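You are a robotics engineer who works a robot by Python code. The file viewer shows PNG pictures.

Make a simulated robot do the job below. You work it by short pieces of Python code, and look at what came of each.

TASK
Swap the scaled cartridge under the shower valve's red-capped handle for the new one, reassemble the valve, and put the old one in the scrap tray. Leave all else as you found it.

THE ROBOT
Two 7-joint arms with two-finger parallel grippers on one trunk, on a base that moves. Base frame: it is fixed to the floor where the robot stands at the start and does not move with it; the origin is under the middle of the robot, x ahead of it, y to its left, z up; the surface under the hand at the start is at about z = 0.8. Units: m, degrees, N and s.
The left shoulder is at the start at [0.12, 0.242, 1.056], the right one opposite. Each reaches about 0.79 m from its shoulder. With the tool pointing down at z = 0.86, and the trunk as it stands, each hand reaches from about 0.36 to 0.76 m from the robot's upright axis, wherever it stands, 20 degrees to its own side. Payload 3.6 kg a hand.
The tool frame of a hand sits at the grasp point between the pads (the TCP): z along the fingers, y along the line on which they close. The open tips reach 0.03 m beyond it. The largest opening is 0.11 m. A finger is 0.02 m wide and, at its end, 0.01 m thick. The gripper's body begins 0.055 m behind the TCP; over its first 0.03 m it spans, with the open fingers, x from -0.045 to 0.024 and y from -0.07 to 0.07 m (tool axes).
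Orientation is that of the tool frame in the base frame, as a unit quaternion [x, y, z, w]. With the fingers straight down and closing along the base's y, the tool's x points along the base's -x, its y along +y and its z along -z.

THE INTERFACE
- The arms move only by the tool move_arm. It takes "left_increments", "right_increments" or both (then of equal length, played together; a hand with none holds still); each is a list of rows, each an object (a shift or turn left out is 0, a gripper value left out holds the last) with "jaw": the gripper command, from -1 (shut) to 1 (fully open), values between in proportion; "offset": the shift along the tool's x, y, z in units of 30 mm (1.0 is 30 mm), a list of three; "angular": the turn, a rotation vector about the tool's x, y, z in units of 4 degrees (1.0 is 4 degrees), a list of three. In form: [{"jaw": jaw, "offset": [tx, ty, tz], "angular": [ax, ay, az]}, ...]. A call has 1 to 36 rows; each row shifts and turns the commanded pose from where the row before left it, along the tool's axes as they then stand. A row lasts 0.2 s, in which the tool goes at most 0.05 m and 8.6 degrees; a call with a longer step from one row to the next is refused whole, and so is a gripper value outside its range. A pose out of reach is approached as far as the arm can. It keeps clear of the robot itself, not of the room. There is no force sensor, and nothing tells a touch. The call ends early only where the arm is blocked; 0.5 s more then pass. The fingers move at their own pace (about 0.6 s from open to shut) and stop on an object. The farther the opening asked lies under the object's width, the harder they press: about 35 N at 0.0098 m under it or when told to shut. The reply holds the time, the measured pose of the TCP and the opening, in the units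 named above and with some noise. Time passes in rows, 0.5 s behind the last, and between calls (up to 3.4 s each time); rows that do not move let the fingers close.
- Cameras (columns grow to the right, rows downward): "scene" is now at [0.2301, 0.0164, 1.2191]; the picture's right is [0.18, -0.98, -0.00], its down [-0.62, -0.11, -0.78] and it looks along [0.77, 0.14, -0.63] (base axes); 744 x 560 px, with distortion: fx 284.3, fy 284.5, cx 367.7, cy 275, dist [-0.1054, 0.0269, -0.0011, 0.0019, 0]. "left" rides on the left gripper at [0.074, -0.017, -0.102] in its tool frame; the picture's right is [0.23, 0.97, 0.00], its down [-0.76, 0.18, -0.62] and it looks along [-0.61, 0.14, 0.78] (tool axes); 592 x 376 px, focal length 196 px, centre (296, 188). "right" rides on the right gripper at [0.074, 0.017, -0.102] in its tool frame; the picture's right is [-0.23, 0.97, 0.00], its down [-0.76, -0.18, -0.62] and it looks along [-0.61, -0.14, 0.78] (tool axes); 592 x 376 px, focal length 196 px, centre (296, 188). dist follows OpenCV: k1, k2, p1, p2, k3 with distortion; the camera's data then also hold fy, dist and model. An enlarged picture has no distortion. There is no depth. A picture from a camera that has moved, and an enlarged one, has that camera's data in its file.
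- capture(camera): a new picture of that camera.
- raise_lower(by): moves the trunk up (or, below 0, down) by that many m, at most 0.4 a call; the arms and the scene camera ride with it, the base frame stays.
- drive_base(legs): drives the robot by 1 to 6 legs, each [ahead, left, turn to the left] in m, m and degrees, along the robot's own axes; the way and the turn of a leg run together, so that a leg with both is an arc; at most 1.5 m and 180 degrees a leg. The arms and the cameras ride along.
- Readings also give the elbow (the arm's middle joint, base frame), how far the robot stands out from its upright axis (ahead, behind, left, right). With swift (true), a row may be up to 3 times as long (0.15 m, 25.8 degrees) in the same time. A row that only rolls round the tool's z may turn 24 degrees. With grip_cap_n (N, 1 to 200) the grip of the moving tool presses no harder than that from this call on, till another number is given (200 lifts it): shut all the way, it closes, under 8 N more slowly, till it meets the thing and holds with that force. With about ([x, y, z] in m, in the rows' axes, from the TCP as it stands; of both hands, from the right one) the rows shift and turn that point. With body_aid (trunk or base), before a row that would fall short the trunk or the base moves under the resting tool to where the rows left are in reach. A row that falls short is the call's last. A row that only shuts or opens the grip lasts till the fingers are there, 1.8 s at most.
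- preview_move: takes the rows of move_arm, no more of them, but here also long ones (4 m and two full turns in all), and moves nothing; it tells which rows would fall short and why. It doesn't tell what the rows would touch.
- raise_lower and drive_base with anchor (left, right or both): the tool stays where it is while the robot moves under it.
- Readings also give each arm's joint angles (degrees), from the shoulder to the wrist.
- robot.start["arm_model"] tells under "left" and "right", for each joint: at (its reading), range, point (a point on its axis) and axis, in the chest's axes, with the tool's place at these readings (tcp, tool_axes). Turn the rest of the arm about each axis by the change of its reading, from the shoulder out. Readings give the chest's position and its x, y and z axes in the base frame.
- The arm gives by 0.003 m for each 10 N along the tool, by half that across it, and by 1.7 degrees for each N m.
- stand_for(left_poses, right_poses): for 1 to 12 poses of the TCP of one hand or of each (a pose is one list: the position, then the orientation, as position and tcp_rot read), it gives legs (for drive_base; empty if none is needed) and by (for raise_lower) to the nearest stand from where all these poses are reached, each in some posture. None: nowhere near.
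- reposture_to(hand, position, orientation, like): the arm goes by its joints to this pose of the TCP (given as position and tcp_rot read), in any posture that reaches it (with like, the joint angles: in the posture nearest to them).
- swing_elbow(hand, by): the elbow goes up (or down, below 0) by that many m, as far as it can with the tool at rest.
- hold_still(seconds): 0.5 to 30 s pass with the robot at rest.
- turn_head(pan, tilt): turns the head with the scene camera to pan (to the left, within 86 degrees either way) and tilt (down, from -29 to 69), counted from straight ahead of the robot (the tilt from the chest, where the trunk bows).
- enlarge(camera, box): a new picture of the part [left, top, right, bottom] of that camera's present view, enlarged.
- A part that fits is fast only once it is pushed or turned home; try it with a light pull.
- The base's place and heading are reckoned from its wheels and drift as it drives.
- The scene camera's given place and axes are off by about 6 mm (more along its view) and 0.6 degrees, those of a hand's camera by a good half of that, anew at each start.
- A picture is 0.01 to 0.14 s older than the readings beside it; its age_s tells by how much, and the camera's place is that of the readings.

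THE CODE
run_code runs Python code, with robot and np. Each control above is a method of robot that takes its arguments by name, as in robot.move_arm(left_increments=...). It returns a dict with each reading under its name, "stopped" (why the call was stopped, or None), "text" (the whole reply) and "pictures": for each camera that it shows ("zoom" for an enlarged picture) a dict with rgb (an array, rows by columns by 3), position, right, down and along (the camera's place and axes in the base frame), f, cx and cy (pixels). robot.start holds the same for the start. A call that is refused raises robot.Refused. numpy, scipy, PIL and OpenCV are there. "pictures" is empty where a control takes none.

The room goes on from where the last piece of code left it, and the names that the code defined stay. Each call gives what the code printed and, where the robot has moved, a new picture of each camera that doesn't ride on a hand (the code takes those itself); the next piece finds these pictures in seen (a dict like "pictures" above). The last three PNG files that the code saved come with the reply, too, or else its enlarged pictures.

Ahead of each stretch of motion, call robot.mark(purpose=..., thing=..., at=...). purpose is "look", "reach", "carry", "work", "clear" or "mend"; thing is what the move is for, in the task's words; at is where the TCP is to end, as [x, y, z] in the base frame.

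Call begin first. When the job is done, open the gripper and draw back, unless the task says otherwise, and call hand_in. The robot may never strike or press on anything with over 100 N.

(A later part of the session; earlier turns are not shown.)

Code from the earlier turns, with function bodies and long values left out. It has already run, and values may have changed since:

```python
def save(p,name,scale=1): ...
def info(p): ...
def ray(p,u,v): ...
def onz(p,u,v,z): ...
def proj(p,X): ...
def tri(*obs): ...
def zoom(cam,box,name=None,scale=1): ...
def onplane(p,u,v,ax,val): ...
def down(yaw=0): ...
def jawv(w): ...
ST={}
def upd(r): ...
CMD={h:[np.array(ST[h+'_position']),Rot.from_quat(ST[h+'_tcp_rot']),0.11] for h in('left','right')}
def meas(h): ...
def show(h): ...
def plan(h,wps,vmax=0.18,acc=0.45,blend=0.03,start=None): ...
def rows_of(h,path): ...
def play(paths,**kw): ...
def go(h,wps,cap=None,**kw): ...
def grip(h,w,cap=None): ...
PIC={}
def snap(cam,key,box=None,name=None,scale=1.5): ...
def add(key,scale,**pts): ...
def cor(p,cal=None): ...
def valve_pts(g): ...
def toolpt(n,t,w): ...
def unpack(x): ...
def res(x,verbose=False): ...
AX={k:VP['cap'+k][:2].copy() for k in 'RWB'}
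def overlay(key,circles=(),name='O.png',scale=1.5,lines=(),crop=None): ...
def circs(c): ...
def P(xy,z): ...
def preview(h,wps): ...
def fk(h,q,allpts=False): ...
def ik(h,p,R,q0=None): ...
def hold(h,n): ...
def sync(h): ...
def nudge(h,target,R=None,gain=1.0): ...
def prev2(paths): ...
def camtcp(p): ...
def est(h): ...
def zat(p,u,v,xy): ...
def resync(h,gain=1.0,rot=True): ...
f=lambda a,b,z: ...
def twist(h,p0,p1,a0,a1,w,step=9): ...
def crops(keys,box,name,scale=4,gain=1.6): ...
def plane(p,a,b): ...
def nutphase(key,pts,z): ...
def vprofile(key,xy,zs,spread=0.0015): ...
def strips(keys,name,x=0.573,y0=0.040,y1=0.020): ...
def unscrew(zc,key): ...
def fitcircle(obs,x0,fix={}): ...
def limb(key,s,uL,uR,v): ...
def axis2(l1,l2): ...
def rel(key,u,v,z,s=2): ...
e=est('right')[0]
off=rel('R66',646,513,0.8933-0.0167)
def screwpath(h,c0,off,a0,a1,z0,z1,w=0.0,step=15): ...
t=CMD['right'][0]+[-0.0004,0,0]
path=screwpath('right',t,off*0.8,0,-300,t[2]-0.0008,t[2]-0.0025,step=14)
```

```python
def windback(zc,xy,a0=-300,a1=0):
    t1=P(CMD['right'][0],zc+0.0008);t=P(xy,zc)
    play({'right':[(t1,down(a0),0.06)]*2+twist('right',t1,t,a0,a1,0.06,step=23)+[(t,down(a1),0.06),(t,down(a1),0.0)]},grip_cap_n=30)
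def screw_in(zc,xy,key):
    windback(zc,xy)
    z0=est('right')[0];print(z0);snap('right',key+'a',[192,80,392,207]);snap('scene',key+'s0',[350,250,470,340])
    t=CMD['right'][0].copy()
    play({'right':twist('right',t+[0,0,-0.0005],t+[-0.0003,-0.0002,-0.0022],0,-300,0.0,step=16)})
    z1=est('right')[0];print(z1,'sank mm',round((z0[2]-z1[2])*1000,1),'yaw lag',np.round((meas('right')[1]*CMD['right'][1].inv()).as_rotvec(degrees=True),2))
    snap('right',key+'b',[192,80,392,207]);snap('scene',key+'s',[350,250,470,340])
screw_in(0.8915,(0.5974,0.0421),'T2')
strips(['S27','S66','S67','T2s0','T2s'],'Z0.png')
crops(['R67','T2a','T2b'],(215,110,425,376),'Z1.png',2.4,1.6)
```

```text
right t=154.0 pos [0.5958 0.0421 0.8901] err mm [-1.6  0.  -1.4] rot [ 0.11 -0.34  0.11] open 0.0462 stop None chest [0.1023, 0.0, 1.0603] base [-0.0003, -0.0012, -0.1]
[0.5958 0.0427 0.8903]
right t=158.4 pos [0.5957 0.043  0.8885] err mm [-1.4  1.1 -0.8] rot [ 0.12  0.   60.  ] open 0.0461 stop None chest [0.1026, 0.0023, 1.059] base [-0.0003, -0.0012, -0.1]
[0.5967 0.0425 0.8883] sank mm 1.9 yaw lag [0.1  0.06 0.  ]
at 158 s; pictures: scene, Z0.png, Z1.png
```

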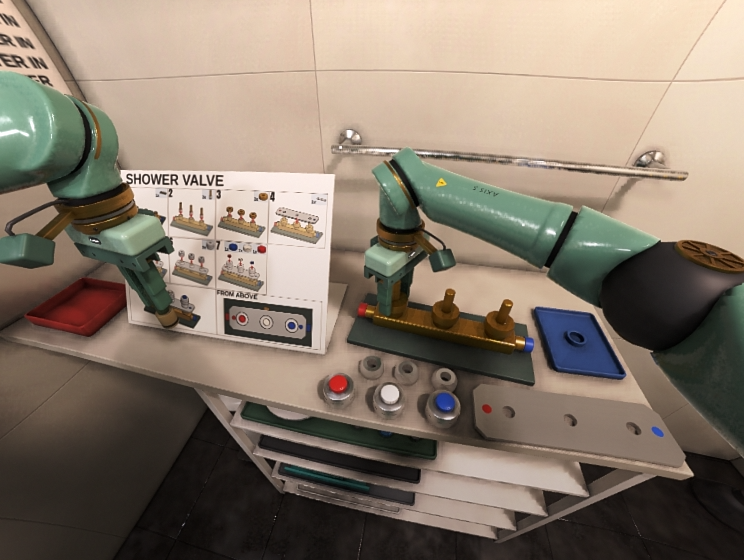

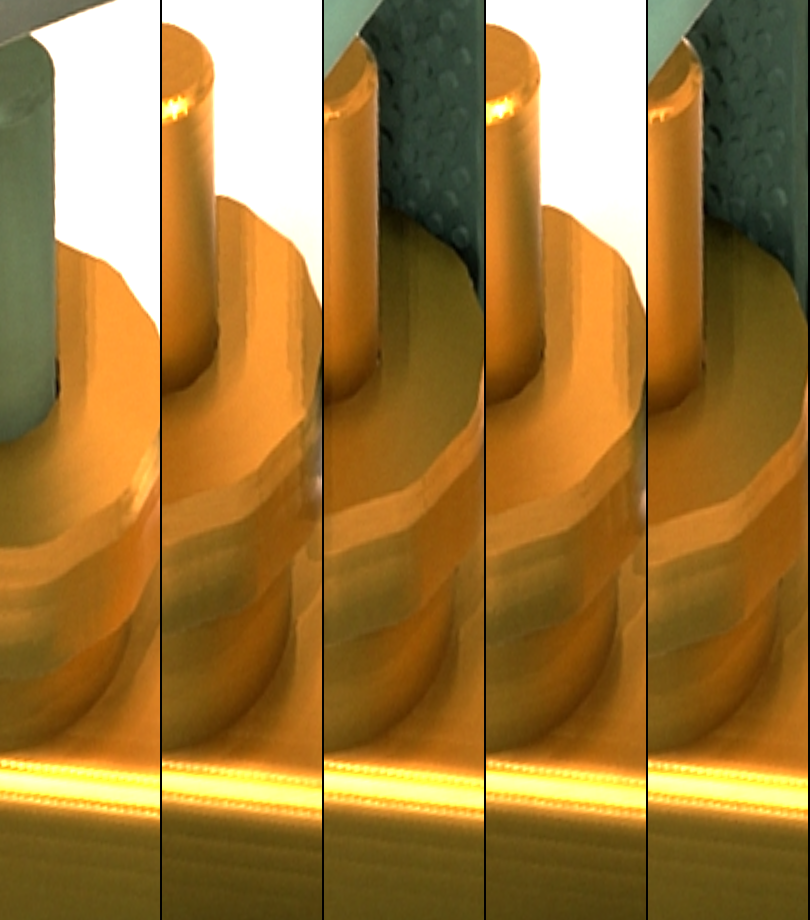

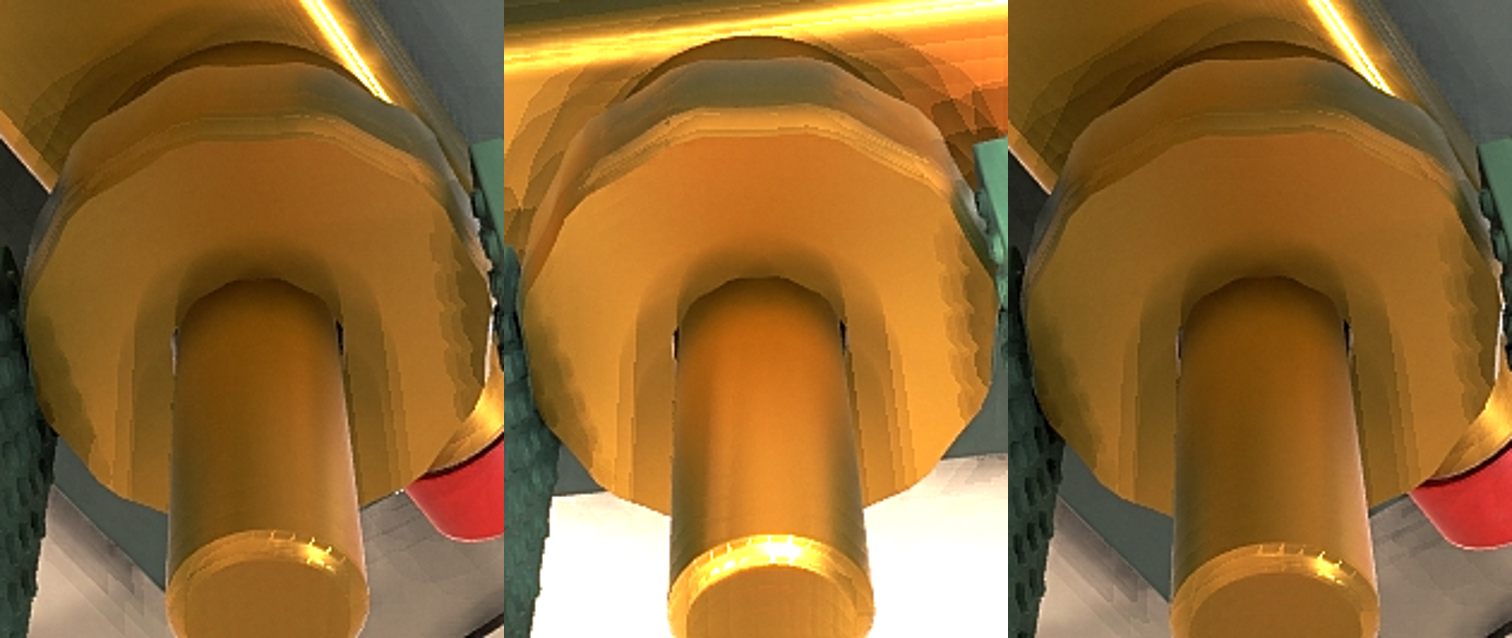

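```python
screw_in(0.8903,(0.5974,0.0419),'T3')
screw_in(0.889,(0.5974,0.0419),'T4')
strips(['S27','S29','T2s','T3s','T4s'],'Z0.png')
crops(['T3b','T4a','T4b'],(215,110,425,376),'Z1.png',2.4,1.6)
```

```text
right t=163.2 pos [0.5954 0.0429 0.8885] err mm [-2.   1.  -1.8] rot [ 0.23 -0.11  0.  ] open 0.0462 stop None chest [0.1028, 0.002, 1.059] base [-0.0003, -0.0012, -0.1]
[0.5957 0.043  0.8877]
right t=167.6 pos [0.5971 0.0423 0.887 ] err mm [-0.   0.6 -1.1] rot [ 0.  0. 60.] open 0.046 stop None chest [0.1011, 0.0009, 1.0625] base [-0.0003, -0.0012, -0.1]
[0.5961 0.0416 0.8873] sank mm 0.4 yaw lag [ 0. -0.  0.]
right t=172.1 pos [0.5972 0.0425 0.8872] err mm [-0.2  0.6 -1.8] rot [ 0.   -0.23 -0.11] open 0.0461 stop None chest [0.1007, 0.0008, 1.0638] base [-0.0003, -0.0012, -0.1]
[0.5966 0.042  0.8874]
right t=176.5 pos [0.5955 0.0434 0.8862] err mm [-1.6  1.7 -0.6] rot [ 0.    0.   60.16] open 0.0459 stop None chest [0.1032, 0.0006, 1.0608] base [-0.0003, -0.0012, -0.1]
[0.5966 0.0426 0.8859] sank mm 1.4 yaw lag [ 0.   -0.    0.16]
at 176 s; pictures: scene, Z0.png, Z1.png
```

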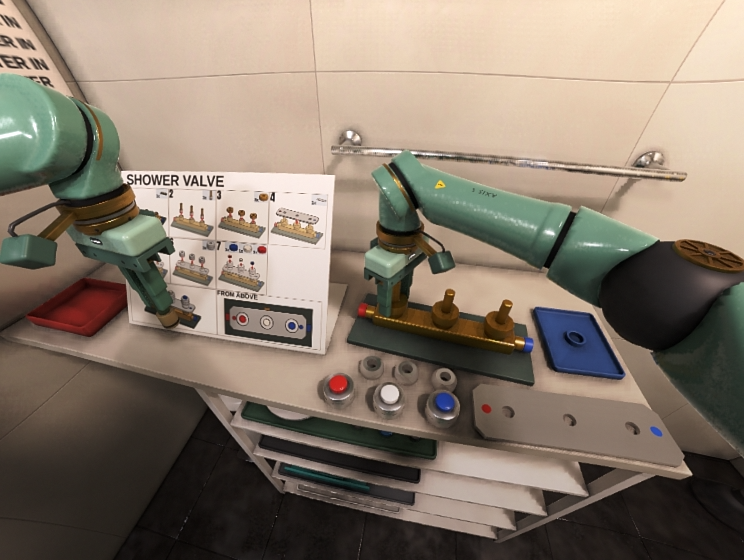

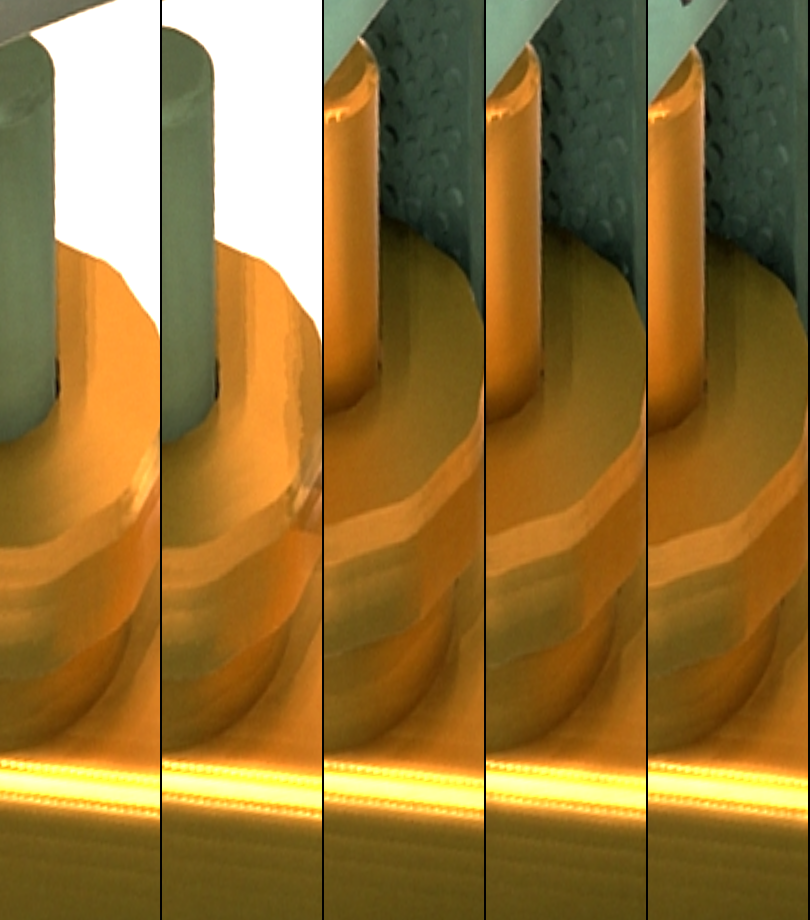

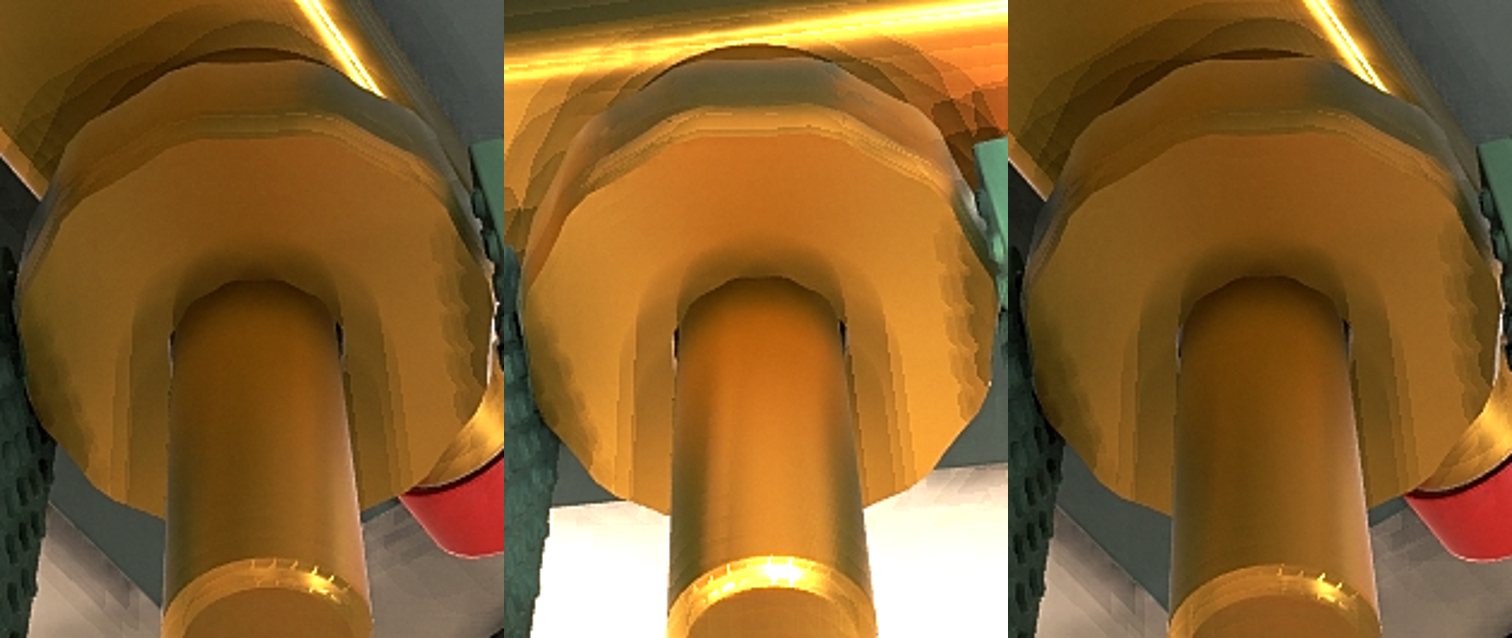

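```python
windback(0.8878,(0.5974,0.0419))
print(est('right')[0]);snap('right','T5a',[192,80,392,207])
def turn_to(a0,a1,dz,key,step=16):
    t=CMD['right'][0].copy()
    play({'right':twist('right',t,t+[0,0,dz],a0,a1,0.0,step=step)})
    e=est('right');print(e[0],'yaw lag',np.round((e[1]*CMD['right'][1].inv()).as_rotvec(degrees=True),2))
    snap('right',key,[192,80,392,207]);snap('scene',key+'s',[350,250,470,340])
turn_to(0,-215,-0.0015,'T5b')
strips(['S27','S29','T4s','T5bs'],'Z0.png')
crops(['T5a','T5b'],(215,110,425,376),'Z1.png',2.4,1.6)
```

```text
right t=181.1 pos [0.5953 0.0418 0.8854] err mm [-2.1 -0.1 -2.4] rot [ 0.23  0.11 -0.11] open 0.046 stop None chest [0.1032, 0.0005, 1.0608] base [-0.0003, -0.0012, -0.1]
[0.5958 0.0415 0.8862]
right t=184.5 pos [0.5967 0.0422 0.8844] err mm [-0.7  0.3 -1.9] rot [ -0.3    0.15 145.09] open 0.046 stop None chest [0.1026, 0.001, 1.0633] base [-0.0003, -0.0012, -0.1]
[0.5975 0.0421 0.8846] yaw lag [-0.18 -0.23  0.05]
at 185 s; pictures: scene, Z0.png, Z1.png
```

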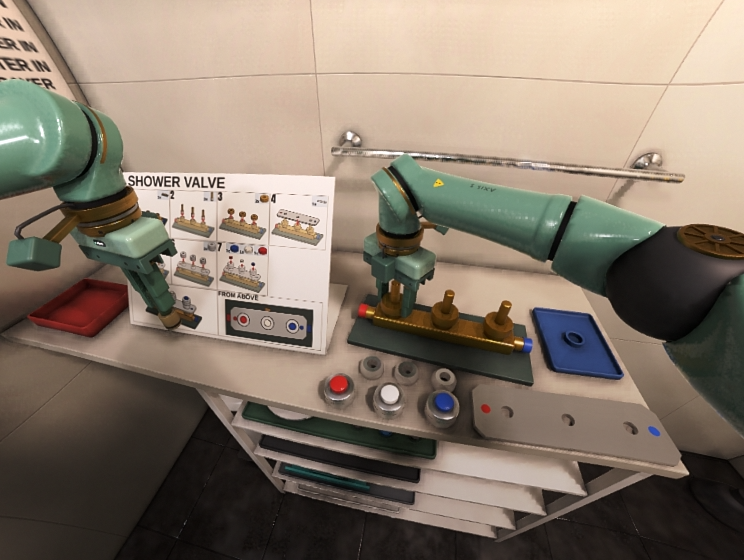

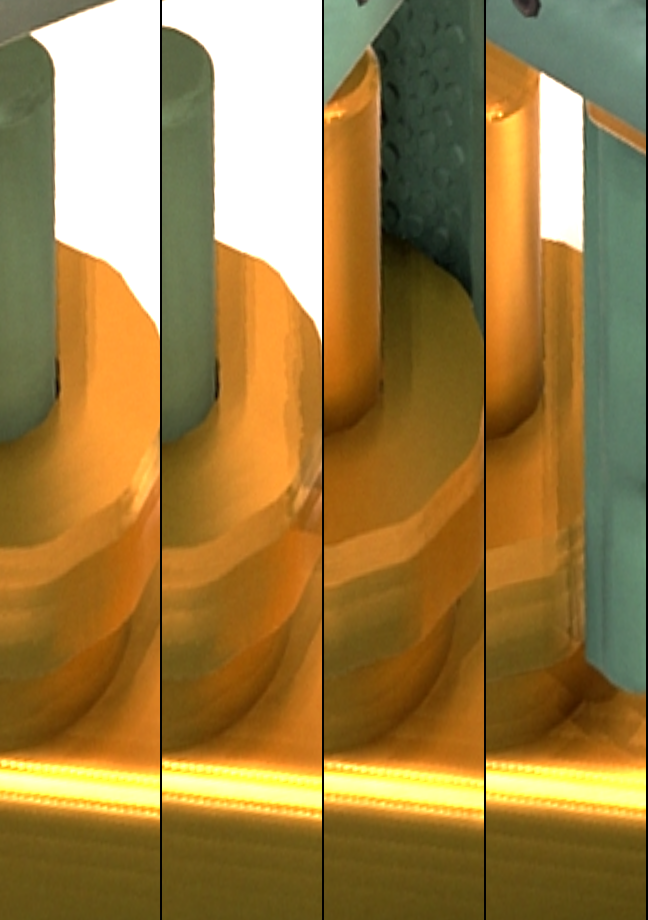

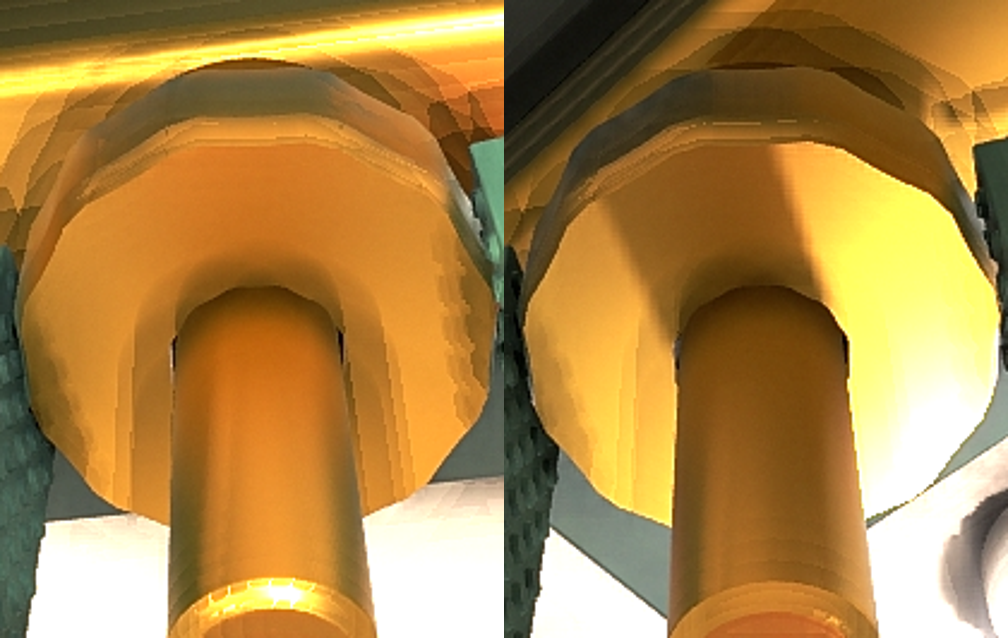

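```python
a=-215
while a>-315:
    turn_to(a,a-20,-0.0001,'T5c',step=10);a-=20
    lag=(est('right')[1]*CMD['right'][1].inv()).as_rotvec(degrees=True)[2]
    if lag>0.4: break
print(a,lag,ST['right_joint angles'])
strips(['S27','S29','T5bs','T5cs'],'Z0.png')
crops(['T5b','T5c'],(215,110,425,376),'Z1.png',2.4,1.6)
save(PIC['T5cs'],'Z2.png',1.5)
```

```text
right t=185.4 pos [0.5966 0.042  0.8843] err mm [-0.8  0.1 -1.9] rot [ -0.14  -0.   125.08] open 0.046 stop None chest [0.1021, 0.0006, 1.0634] base [-0.0003, -0.0012, -0.1]
[0.5969 0.0422 0.885 ] yaw lag [-0.06 -0.07  0.08]
right t=186.5 pos [0.5964 0.0419 0.8842] err mm [-1.   0.  -1.9] rot [ -0.     0.13 105.02] open 0.0461 stop None chest [0.1001, -0.0006, 1.0639] base [-0.0003, -0.0012, -0.1]
[0.5969 0.041  0.8842] yaw lag [-0.08  0.02 -0.01]
right t=187.4 pos [0.5951 0.0409 0.8844] err mm [-2.3 -1.  -1.6] rot [ 0.    0.   85.22] open 0.0461 stop None chest [0.1005, -0.0006, 1.064] base [-0.0002, -0.0012, -0.1]
[0.5957 0.0413 0.884 ] yaw lag [-0.05 -0.02  0.2 ]
right t=188.3 pos [0.595  0.0409 0.8844] err mm [-2.4 -1.  -1.5] rot [ 0.    0.12 65.76] open 0.0461 stop None chest [0.1001, -0.0006, 1.064] base [-0.0003, -0.0012, -0.1]
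[0.5965 0.0413 0.8844] yaw lag [-0.05  0.07  0.68]
-295 0.6815255723719181 [108.3, -3.2, -90.4, 57.5, -123.8, 110.6, 139.2]
at 188 s; pictures: scene, Z0.png, Z1.png, Z2.png
```

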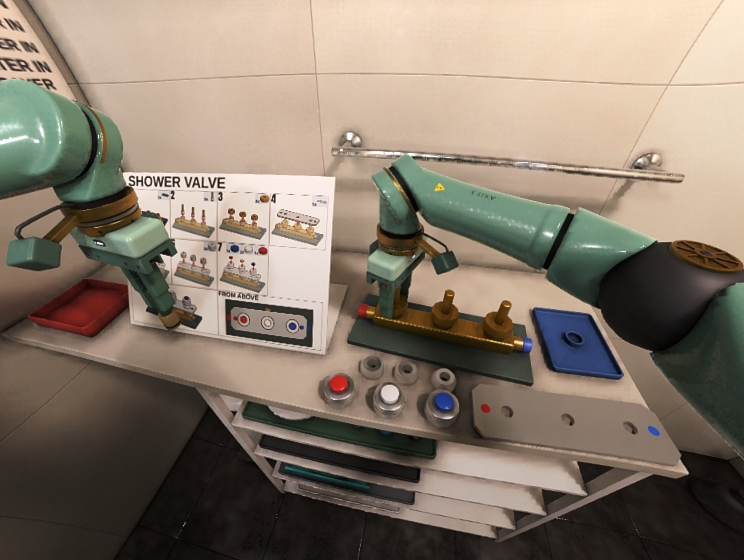

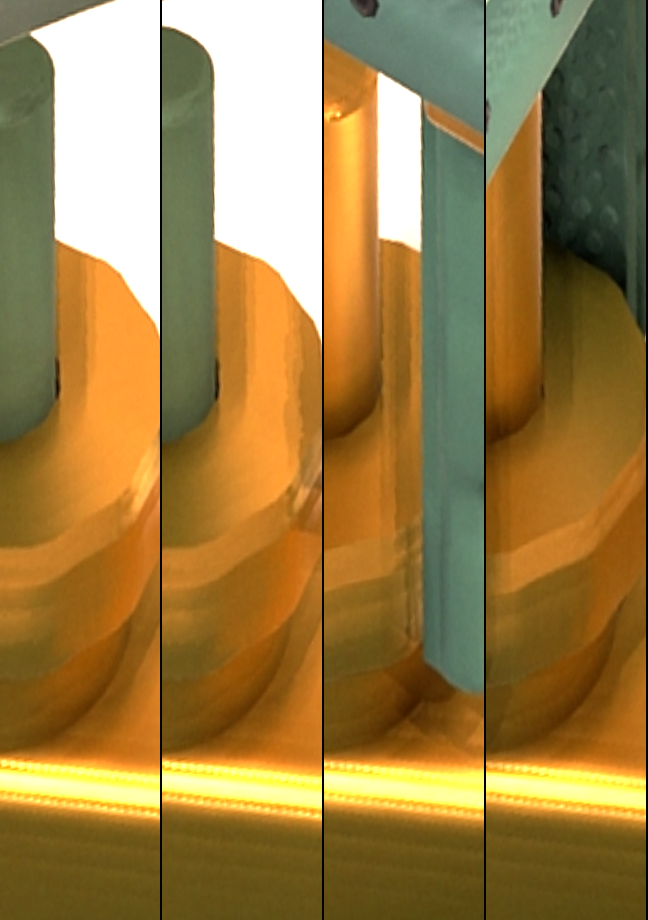

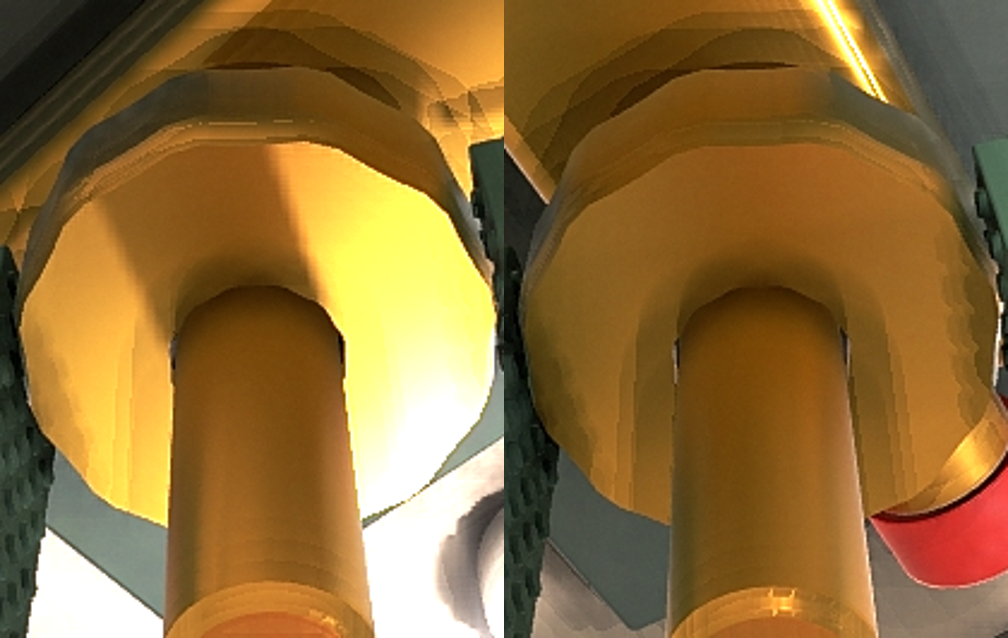

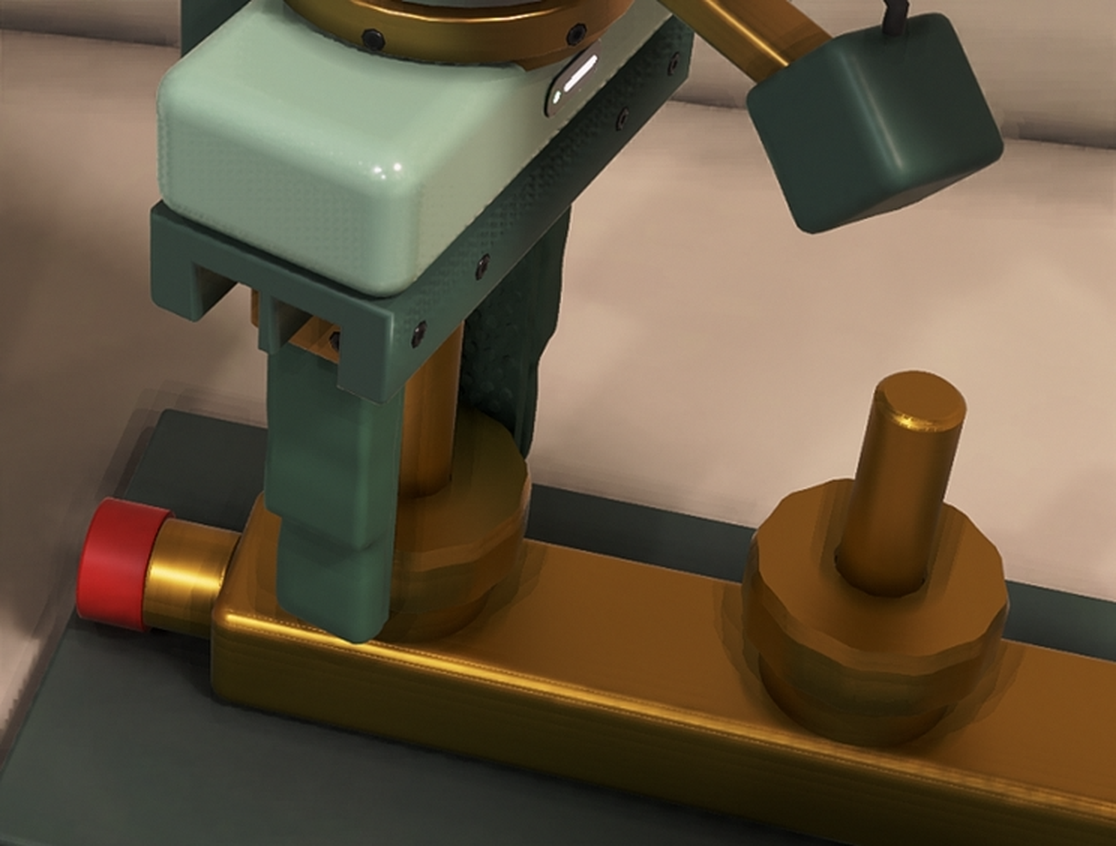

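```python
turn_to(-295,-305,0,'T5d',step=5)
print(ST['right_joint angles'])
strips(['S27','S29','T5cs','T5ds'],'Z0.png')
crops(['T5b','T5c','T5d'],(215,110,425,376),'Z1.png',2.4,1.6)
save(PIC['T5ds'],'Z2.png',1.5)
```

```text
right t=189.2 pos [0.5949 0.041  0.8843] err mm [-2.5 -0.9 -1.6] rot [-0.12  0.12 55.64] open 0.0461 stop None chest [0.1001, -0.0009, 1.064] base [-0.0003, -0.0012, -0.1]
[0.5955 0.0412 0.8848] yaw lag [-0.17  0.06  0.61]
[107.9, -3.3, -89.5, 57.4, -125.1, 111.3, 148.9]
at 189 s; pictures: scene, Z0.png, Z1.png, Z2.png
```

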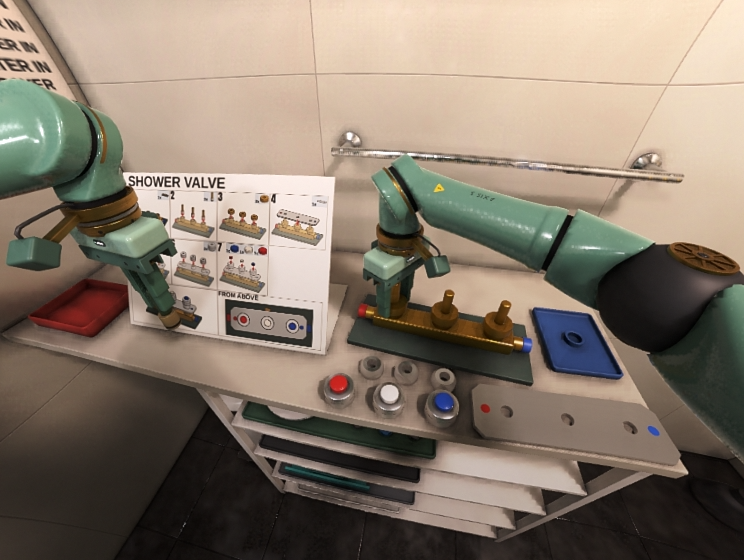

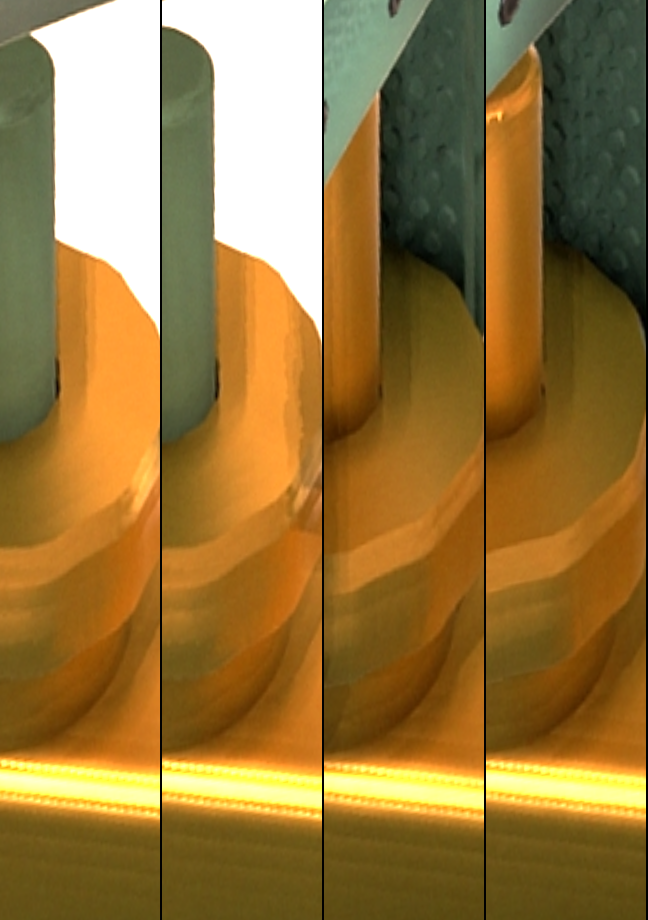

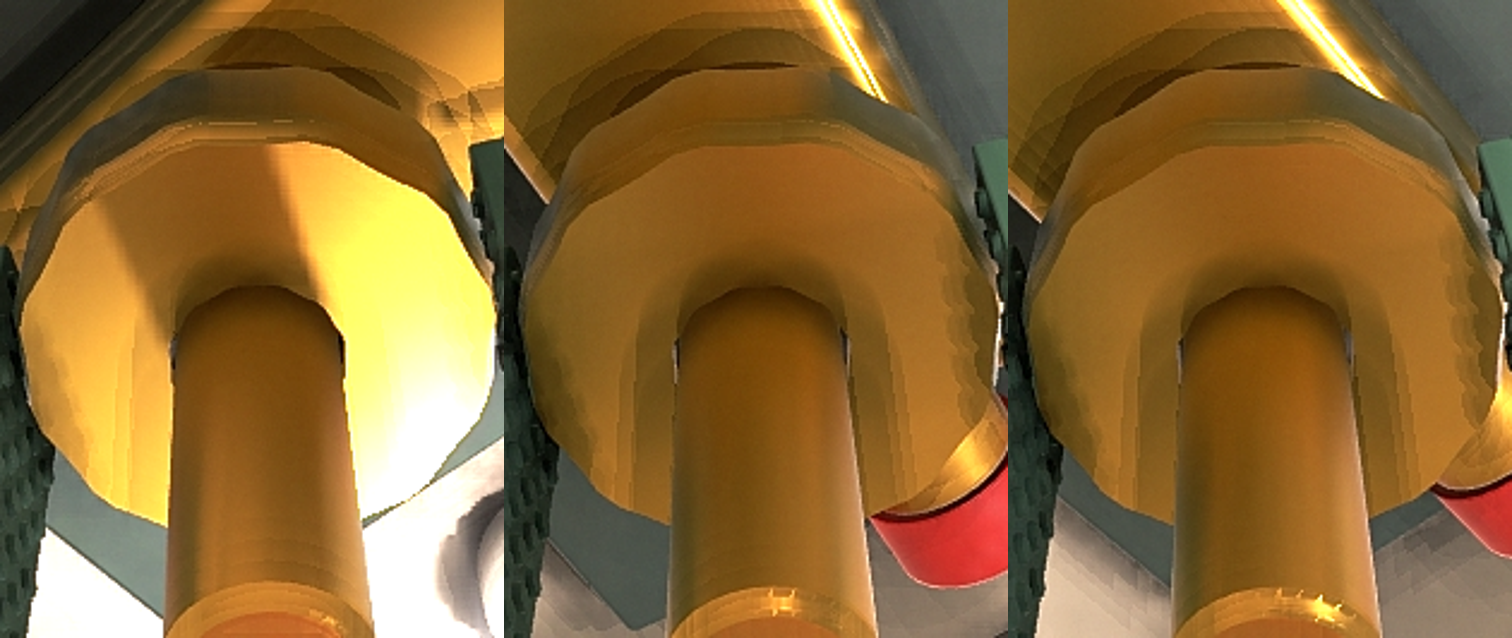

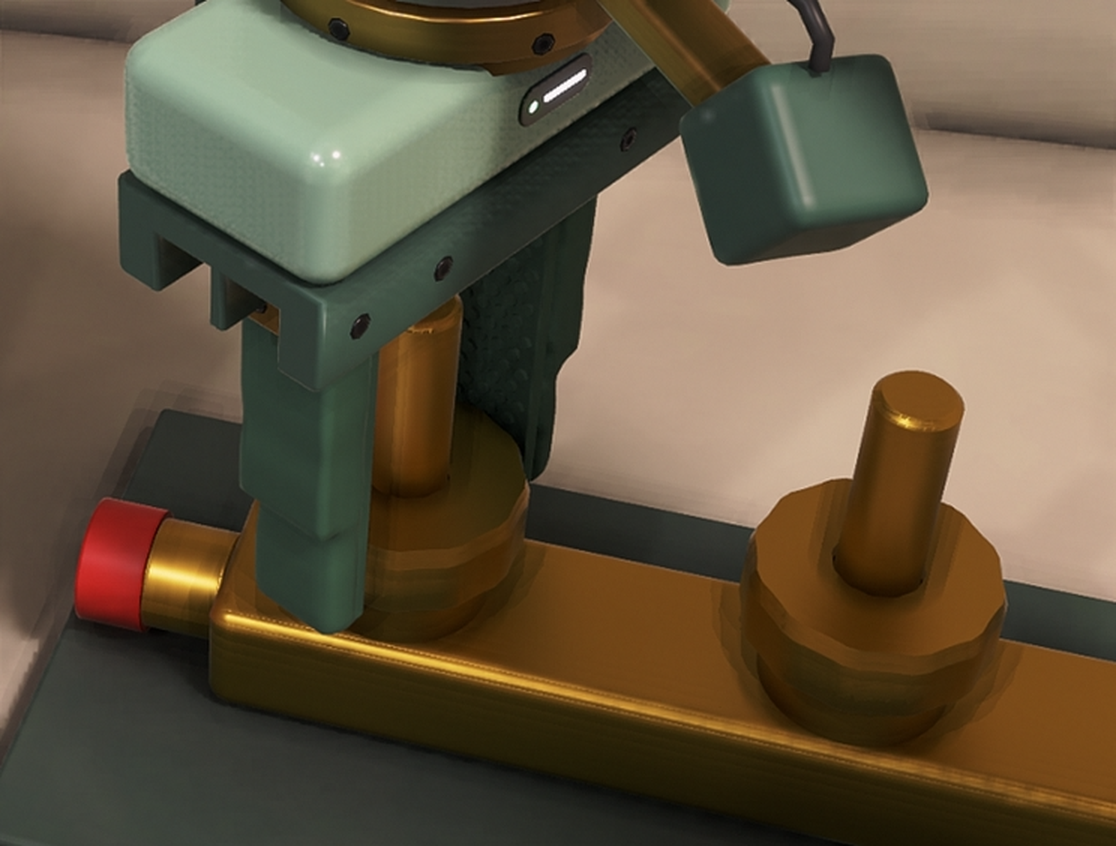

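```python
turn_to(-305,-320,0,'T5e',step=6)
print(ST['right_joint angles'])
strips(['S27','S29','T5ds','T5es'],'Z0.png')
crops(['T5c','T5d','T5e'],(215,110,425,376),'Z1.png',2.4,1.6)
save(PIC['T5es'],'Z2.png',1.5)
```

```text
right t=190.2 pos [0.5947 0.0411 0.8843] err mm [-2.7 -0.8 -1.6] rot [-0.12  0.12 40.96] open 0.0461 stop None chest [0.1001, -0.0009, 1.064] base [-0.0003, -0.0012, -0.1]
[0.5957 0.0417 0.8846] yaw lag [-0.07  0.1   0.97]
[107.1, -3.3, -88.1, 57.4, -127.0, 112.5, 162.9]
at 190 s; pictures: scene, Z0.png, Z1.png, Z2.png
```

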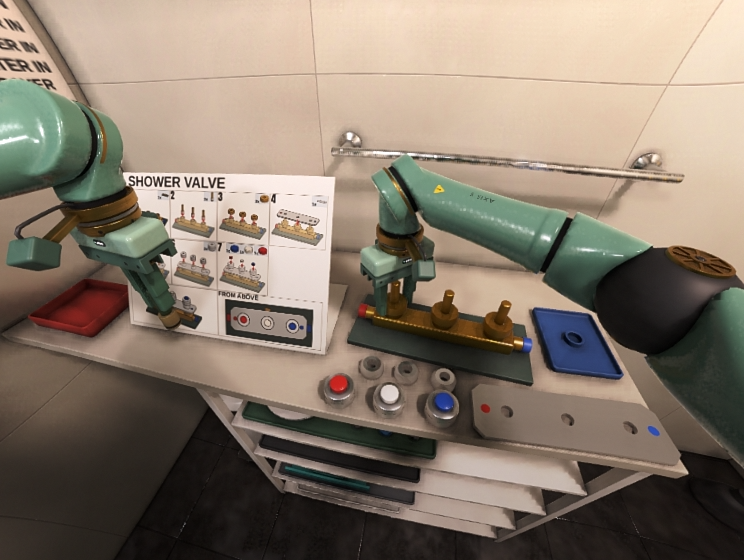

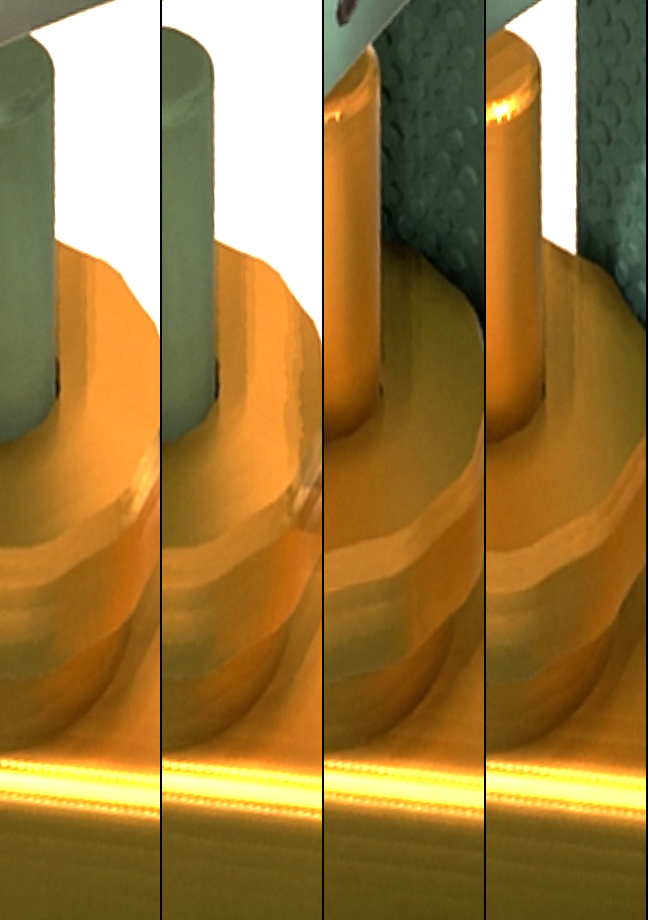

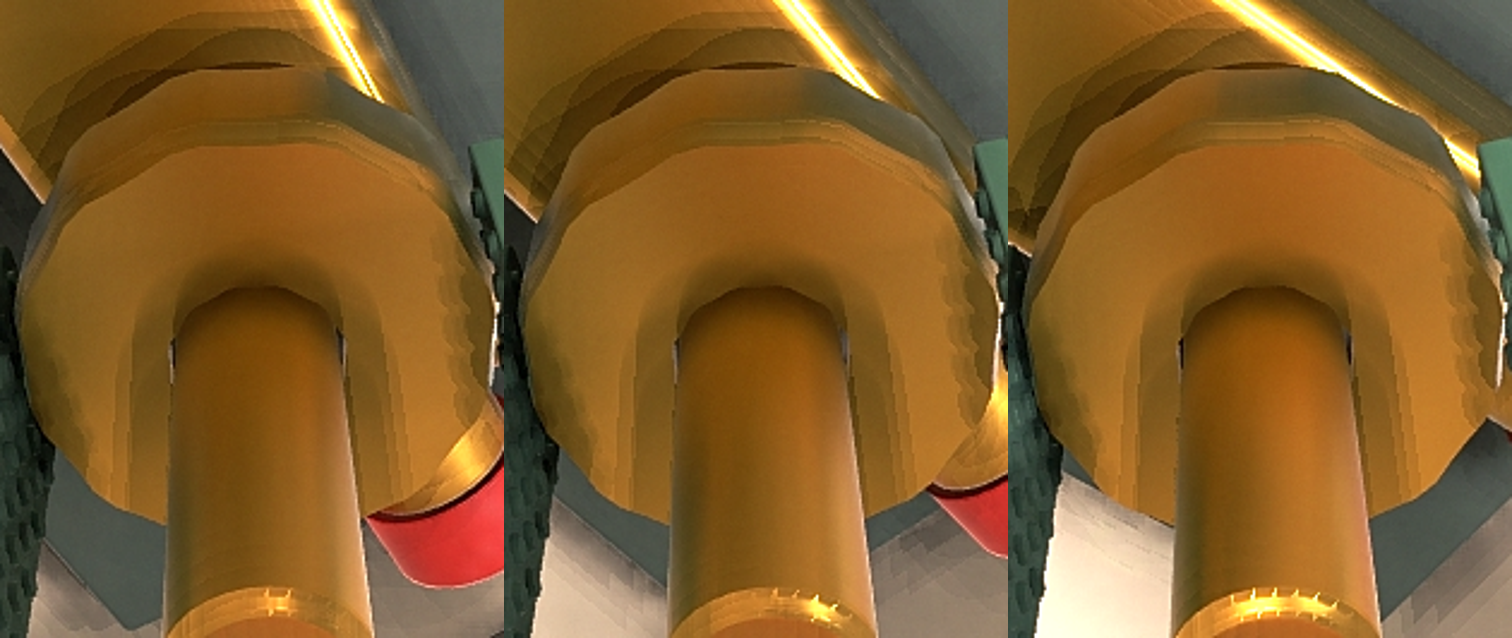

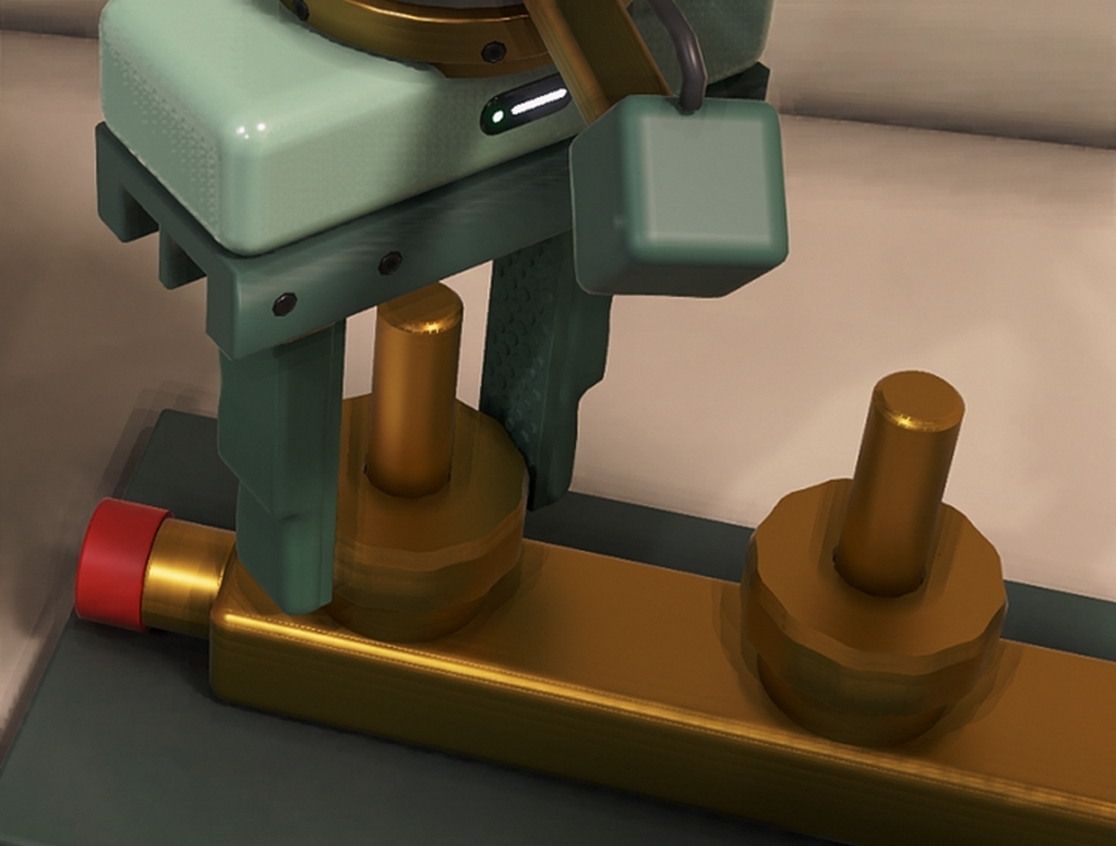

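```python
robot.mark(purpose='clear',thing='red bonnet nut',at=P(AX['R'],0.96).tolist())
t=CMD['right'][0].copy()
play({'right':[(t,down(-319),0.0),(t,down(-319),0.062)]})
snap('right','R70',[192,80,392,207]);snap('scene','S70',[350,250,470,340])
resync('right',0.7,rot=False)
PLT=np.array([0.4516,-0.2382])
robot.mark(purpose='reach',thing='cover plate',at=P(PLT,0.8315).tolist())
base=plan('right',[dict(p=P(CMD['right'][0],0.975),v=0.1,b=0.025),dict(p=P((0.52,-0.06),0.975),w=0.10),dict(p=P(PLT,0.93)),dict(p=P(PLT,0.852),v=0.09)],vmax=0.17)
n=len(base);k0,k1=3,n-4
f=np.clip((np.arange(n)+1-k0)/(k1-k0),0,1);f=0.6*f+0.4*(3*f**2-2*f**3)
path=[(p,down(-319+229*x),w) for (p,R,w),x in zip(base,f)]
print(n,np.diff(f).max()*229)
if prev2({'right':path}):
    play({'right':path})
    print(est('right')[0],ST['right_joint angles'])
    snap('right','R71',[170,0,420,230],'Z0.png',2)
    snap('scene','S71',[350,250,550,380],'Z1.png')
```

```text
right t=191.0 pos [0.5966 0.0424 0.8829] err mm [-0.8  0.5 -3. ] rot [-0.12  0.   40.71] open 0.0619 stop None chest [0.1005, -0.0008, 1.0639] base [-0.0003, -0.0012, -0.1]
20 21.11761492944923
20 every row is in reach
Traceback (most recent call last):
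  File "code85", line 15, in <module>
    play({'right':path})
    ~~~~^^^^^^^^^^^^^^^^
  File "code7", line 56, in play
    r=robot.move_arm(**{h+'_increments':rows_of(h,p[a:a+36]) for h,p in paths.items()},**kw); upd(r)
Refused: row 4 steps farther than a row can; nothing moved
at 191 s; pictures: scene, 435_zoom.png, 436_zoom.png
```

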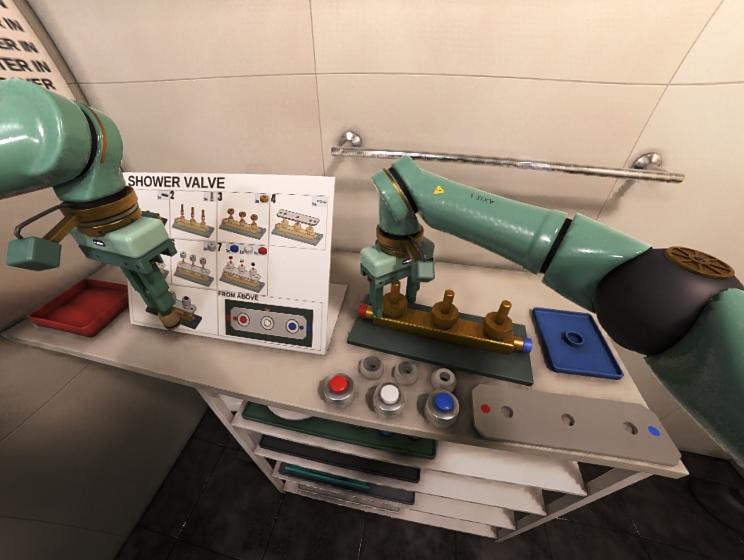

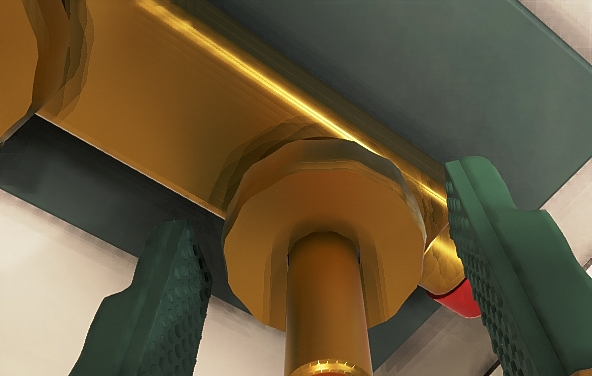

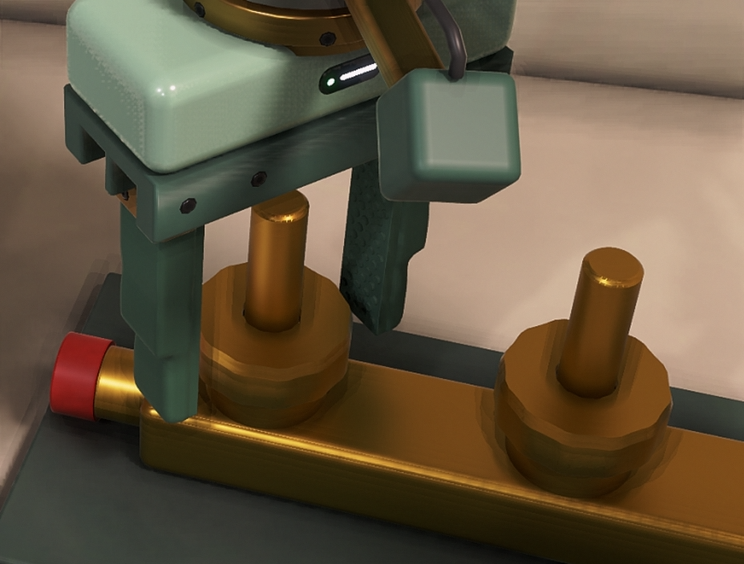

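```python
base=plan('right',[dict(p=P(CMD['right'][0],0.975),v=0.08,b=0.025),dict(p=P((0.52,-0.06),0.975),w=0.10),dict(p=P(PLT,0.93)),dict(p=P(PLT,0.852),v=0.06)],vmax=0.10)
n=len(base);v=np.zeros(n);v[:28]=1;v[0]=v[27]=0.6;f=np.cumsum(v)/v.sum()
path=[(p,down(-319+229*x),w) for (p,R,w),x in zip(base,f)]
print(n,np.diff(f).max()*229,[np.round(p[0],3).tolist() for p in path[24:29]])
if n>=30 and prev2({'right':path}):
    play({'right':path})
    print(est('right')[0],ST['right_joint angles'])
    snap('right','R71',[170,0,420,230],'Z0.png',2)
    snap('scene','S71',[350,250,550,380],'Z1.png')
```

```text
29 8.419117647058844 [[0.452, -0.238, 0.897], [0.452, -0.238, 0.885], [0.452, -0.238, 0.873], [0.452, -0.238, 0.861], [0.452, -0.238, 0.852]]
at 191 s; pictures: none, as the robot has not moved
```

```python
base=plan('right',[dict(p=P(CMD['right'][0],0.975),v=0.08,b=0.025),dict(p=P((0.52,-0.06),0.975),w=0.10),dict(p=P(PLT,0.93)),dict(p=P(PLT,0.852),v=0.07)],vmax=0.083)
n=len(base);v=np.zeros(n);v[:28]=1;v[0]=v[27]=0.6;f=np.cumsum(v)/v.sum()
path=[(p,down(-319+229*x),w) for (p,R,w),x in zip(base,f)]
if n>=30 and prev2({'right':path}):
    play({'right':path})
    print(est('right')[0],ST['right_joint angles'])
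    snap('right','R71',[170,0,420,230],'Z0.png',2)
    snap('scene','S71',[350,250,550,380],'Z1.png')
```

```text
32 every row is in reach
right t=197.8 pos [ 0.4508 -0.2366  0.8507] err mm [-0.8  1.6 -1.3] rot [  0.     0.13 -90.16] open 0.1001 stop None chest [0.1017, 0.0007, 1.0654] base [-0.0003, -0.0012, -0.1]
[ 0.451  -0.237   0.8502] [120.0, 56.2, -110.1, 124.4, -116.6, 94.1, -51.4]
at 198 s; pictures: scene, Z0.png, Z1.png
```

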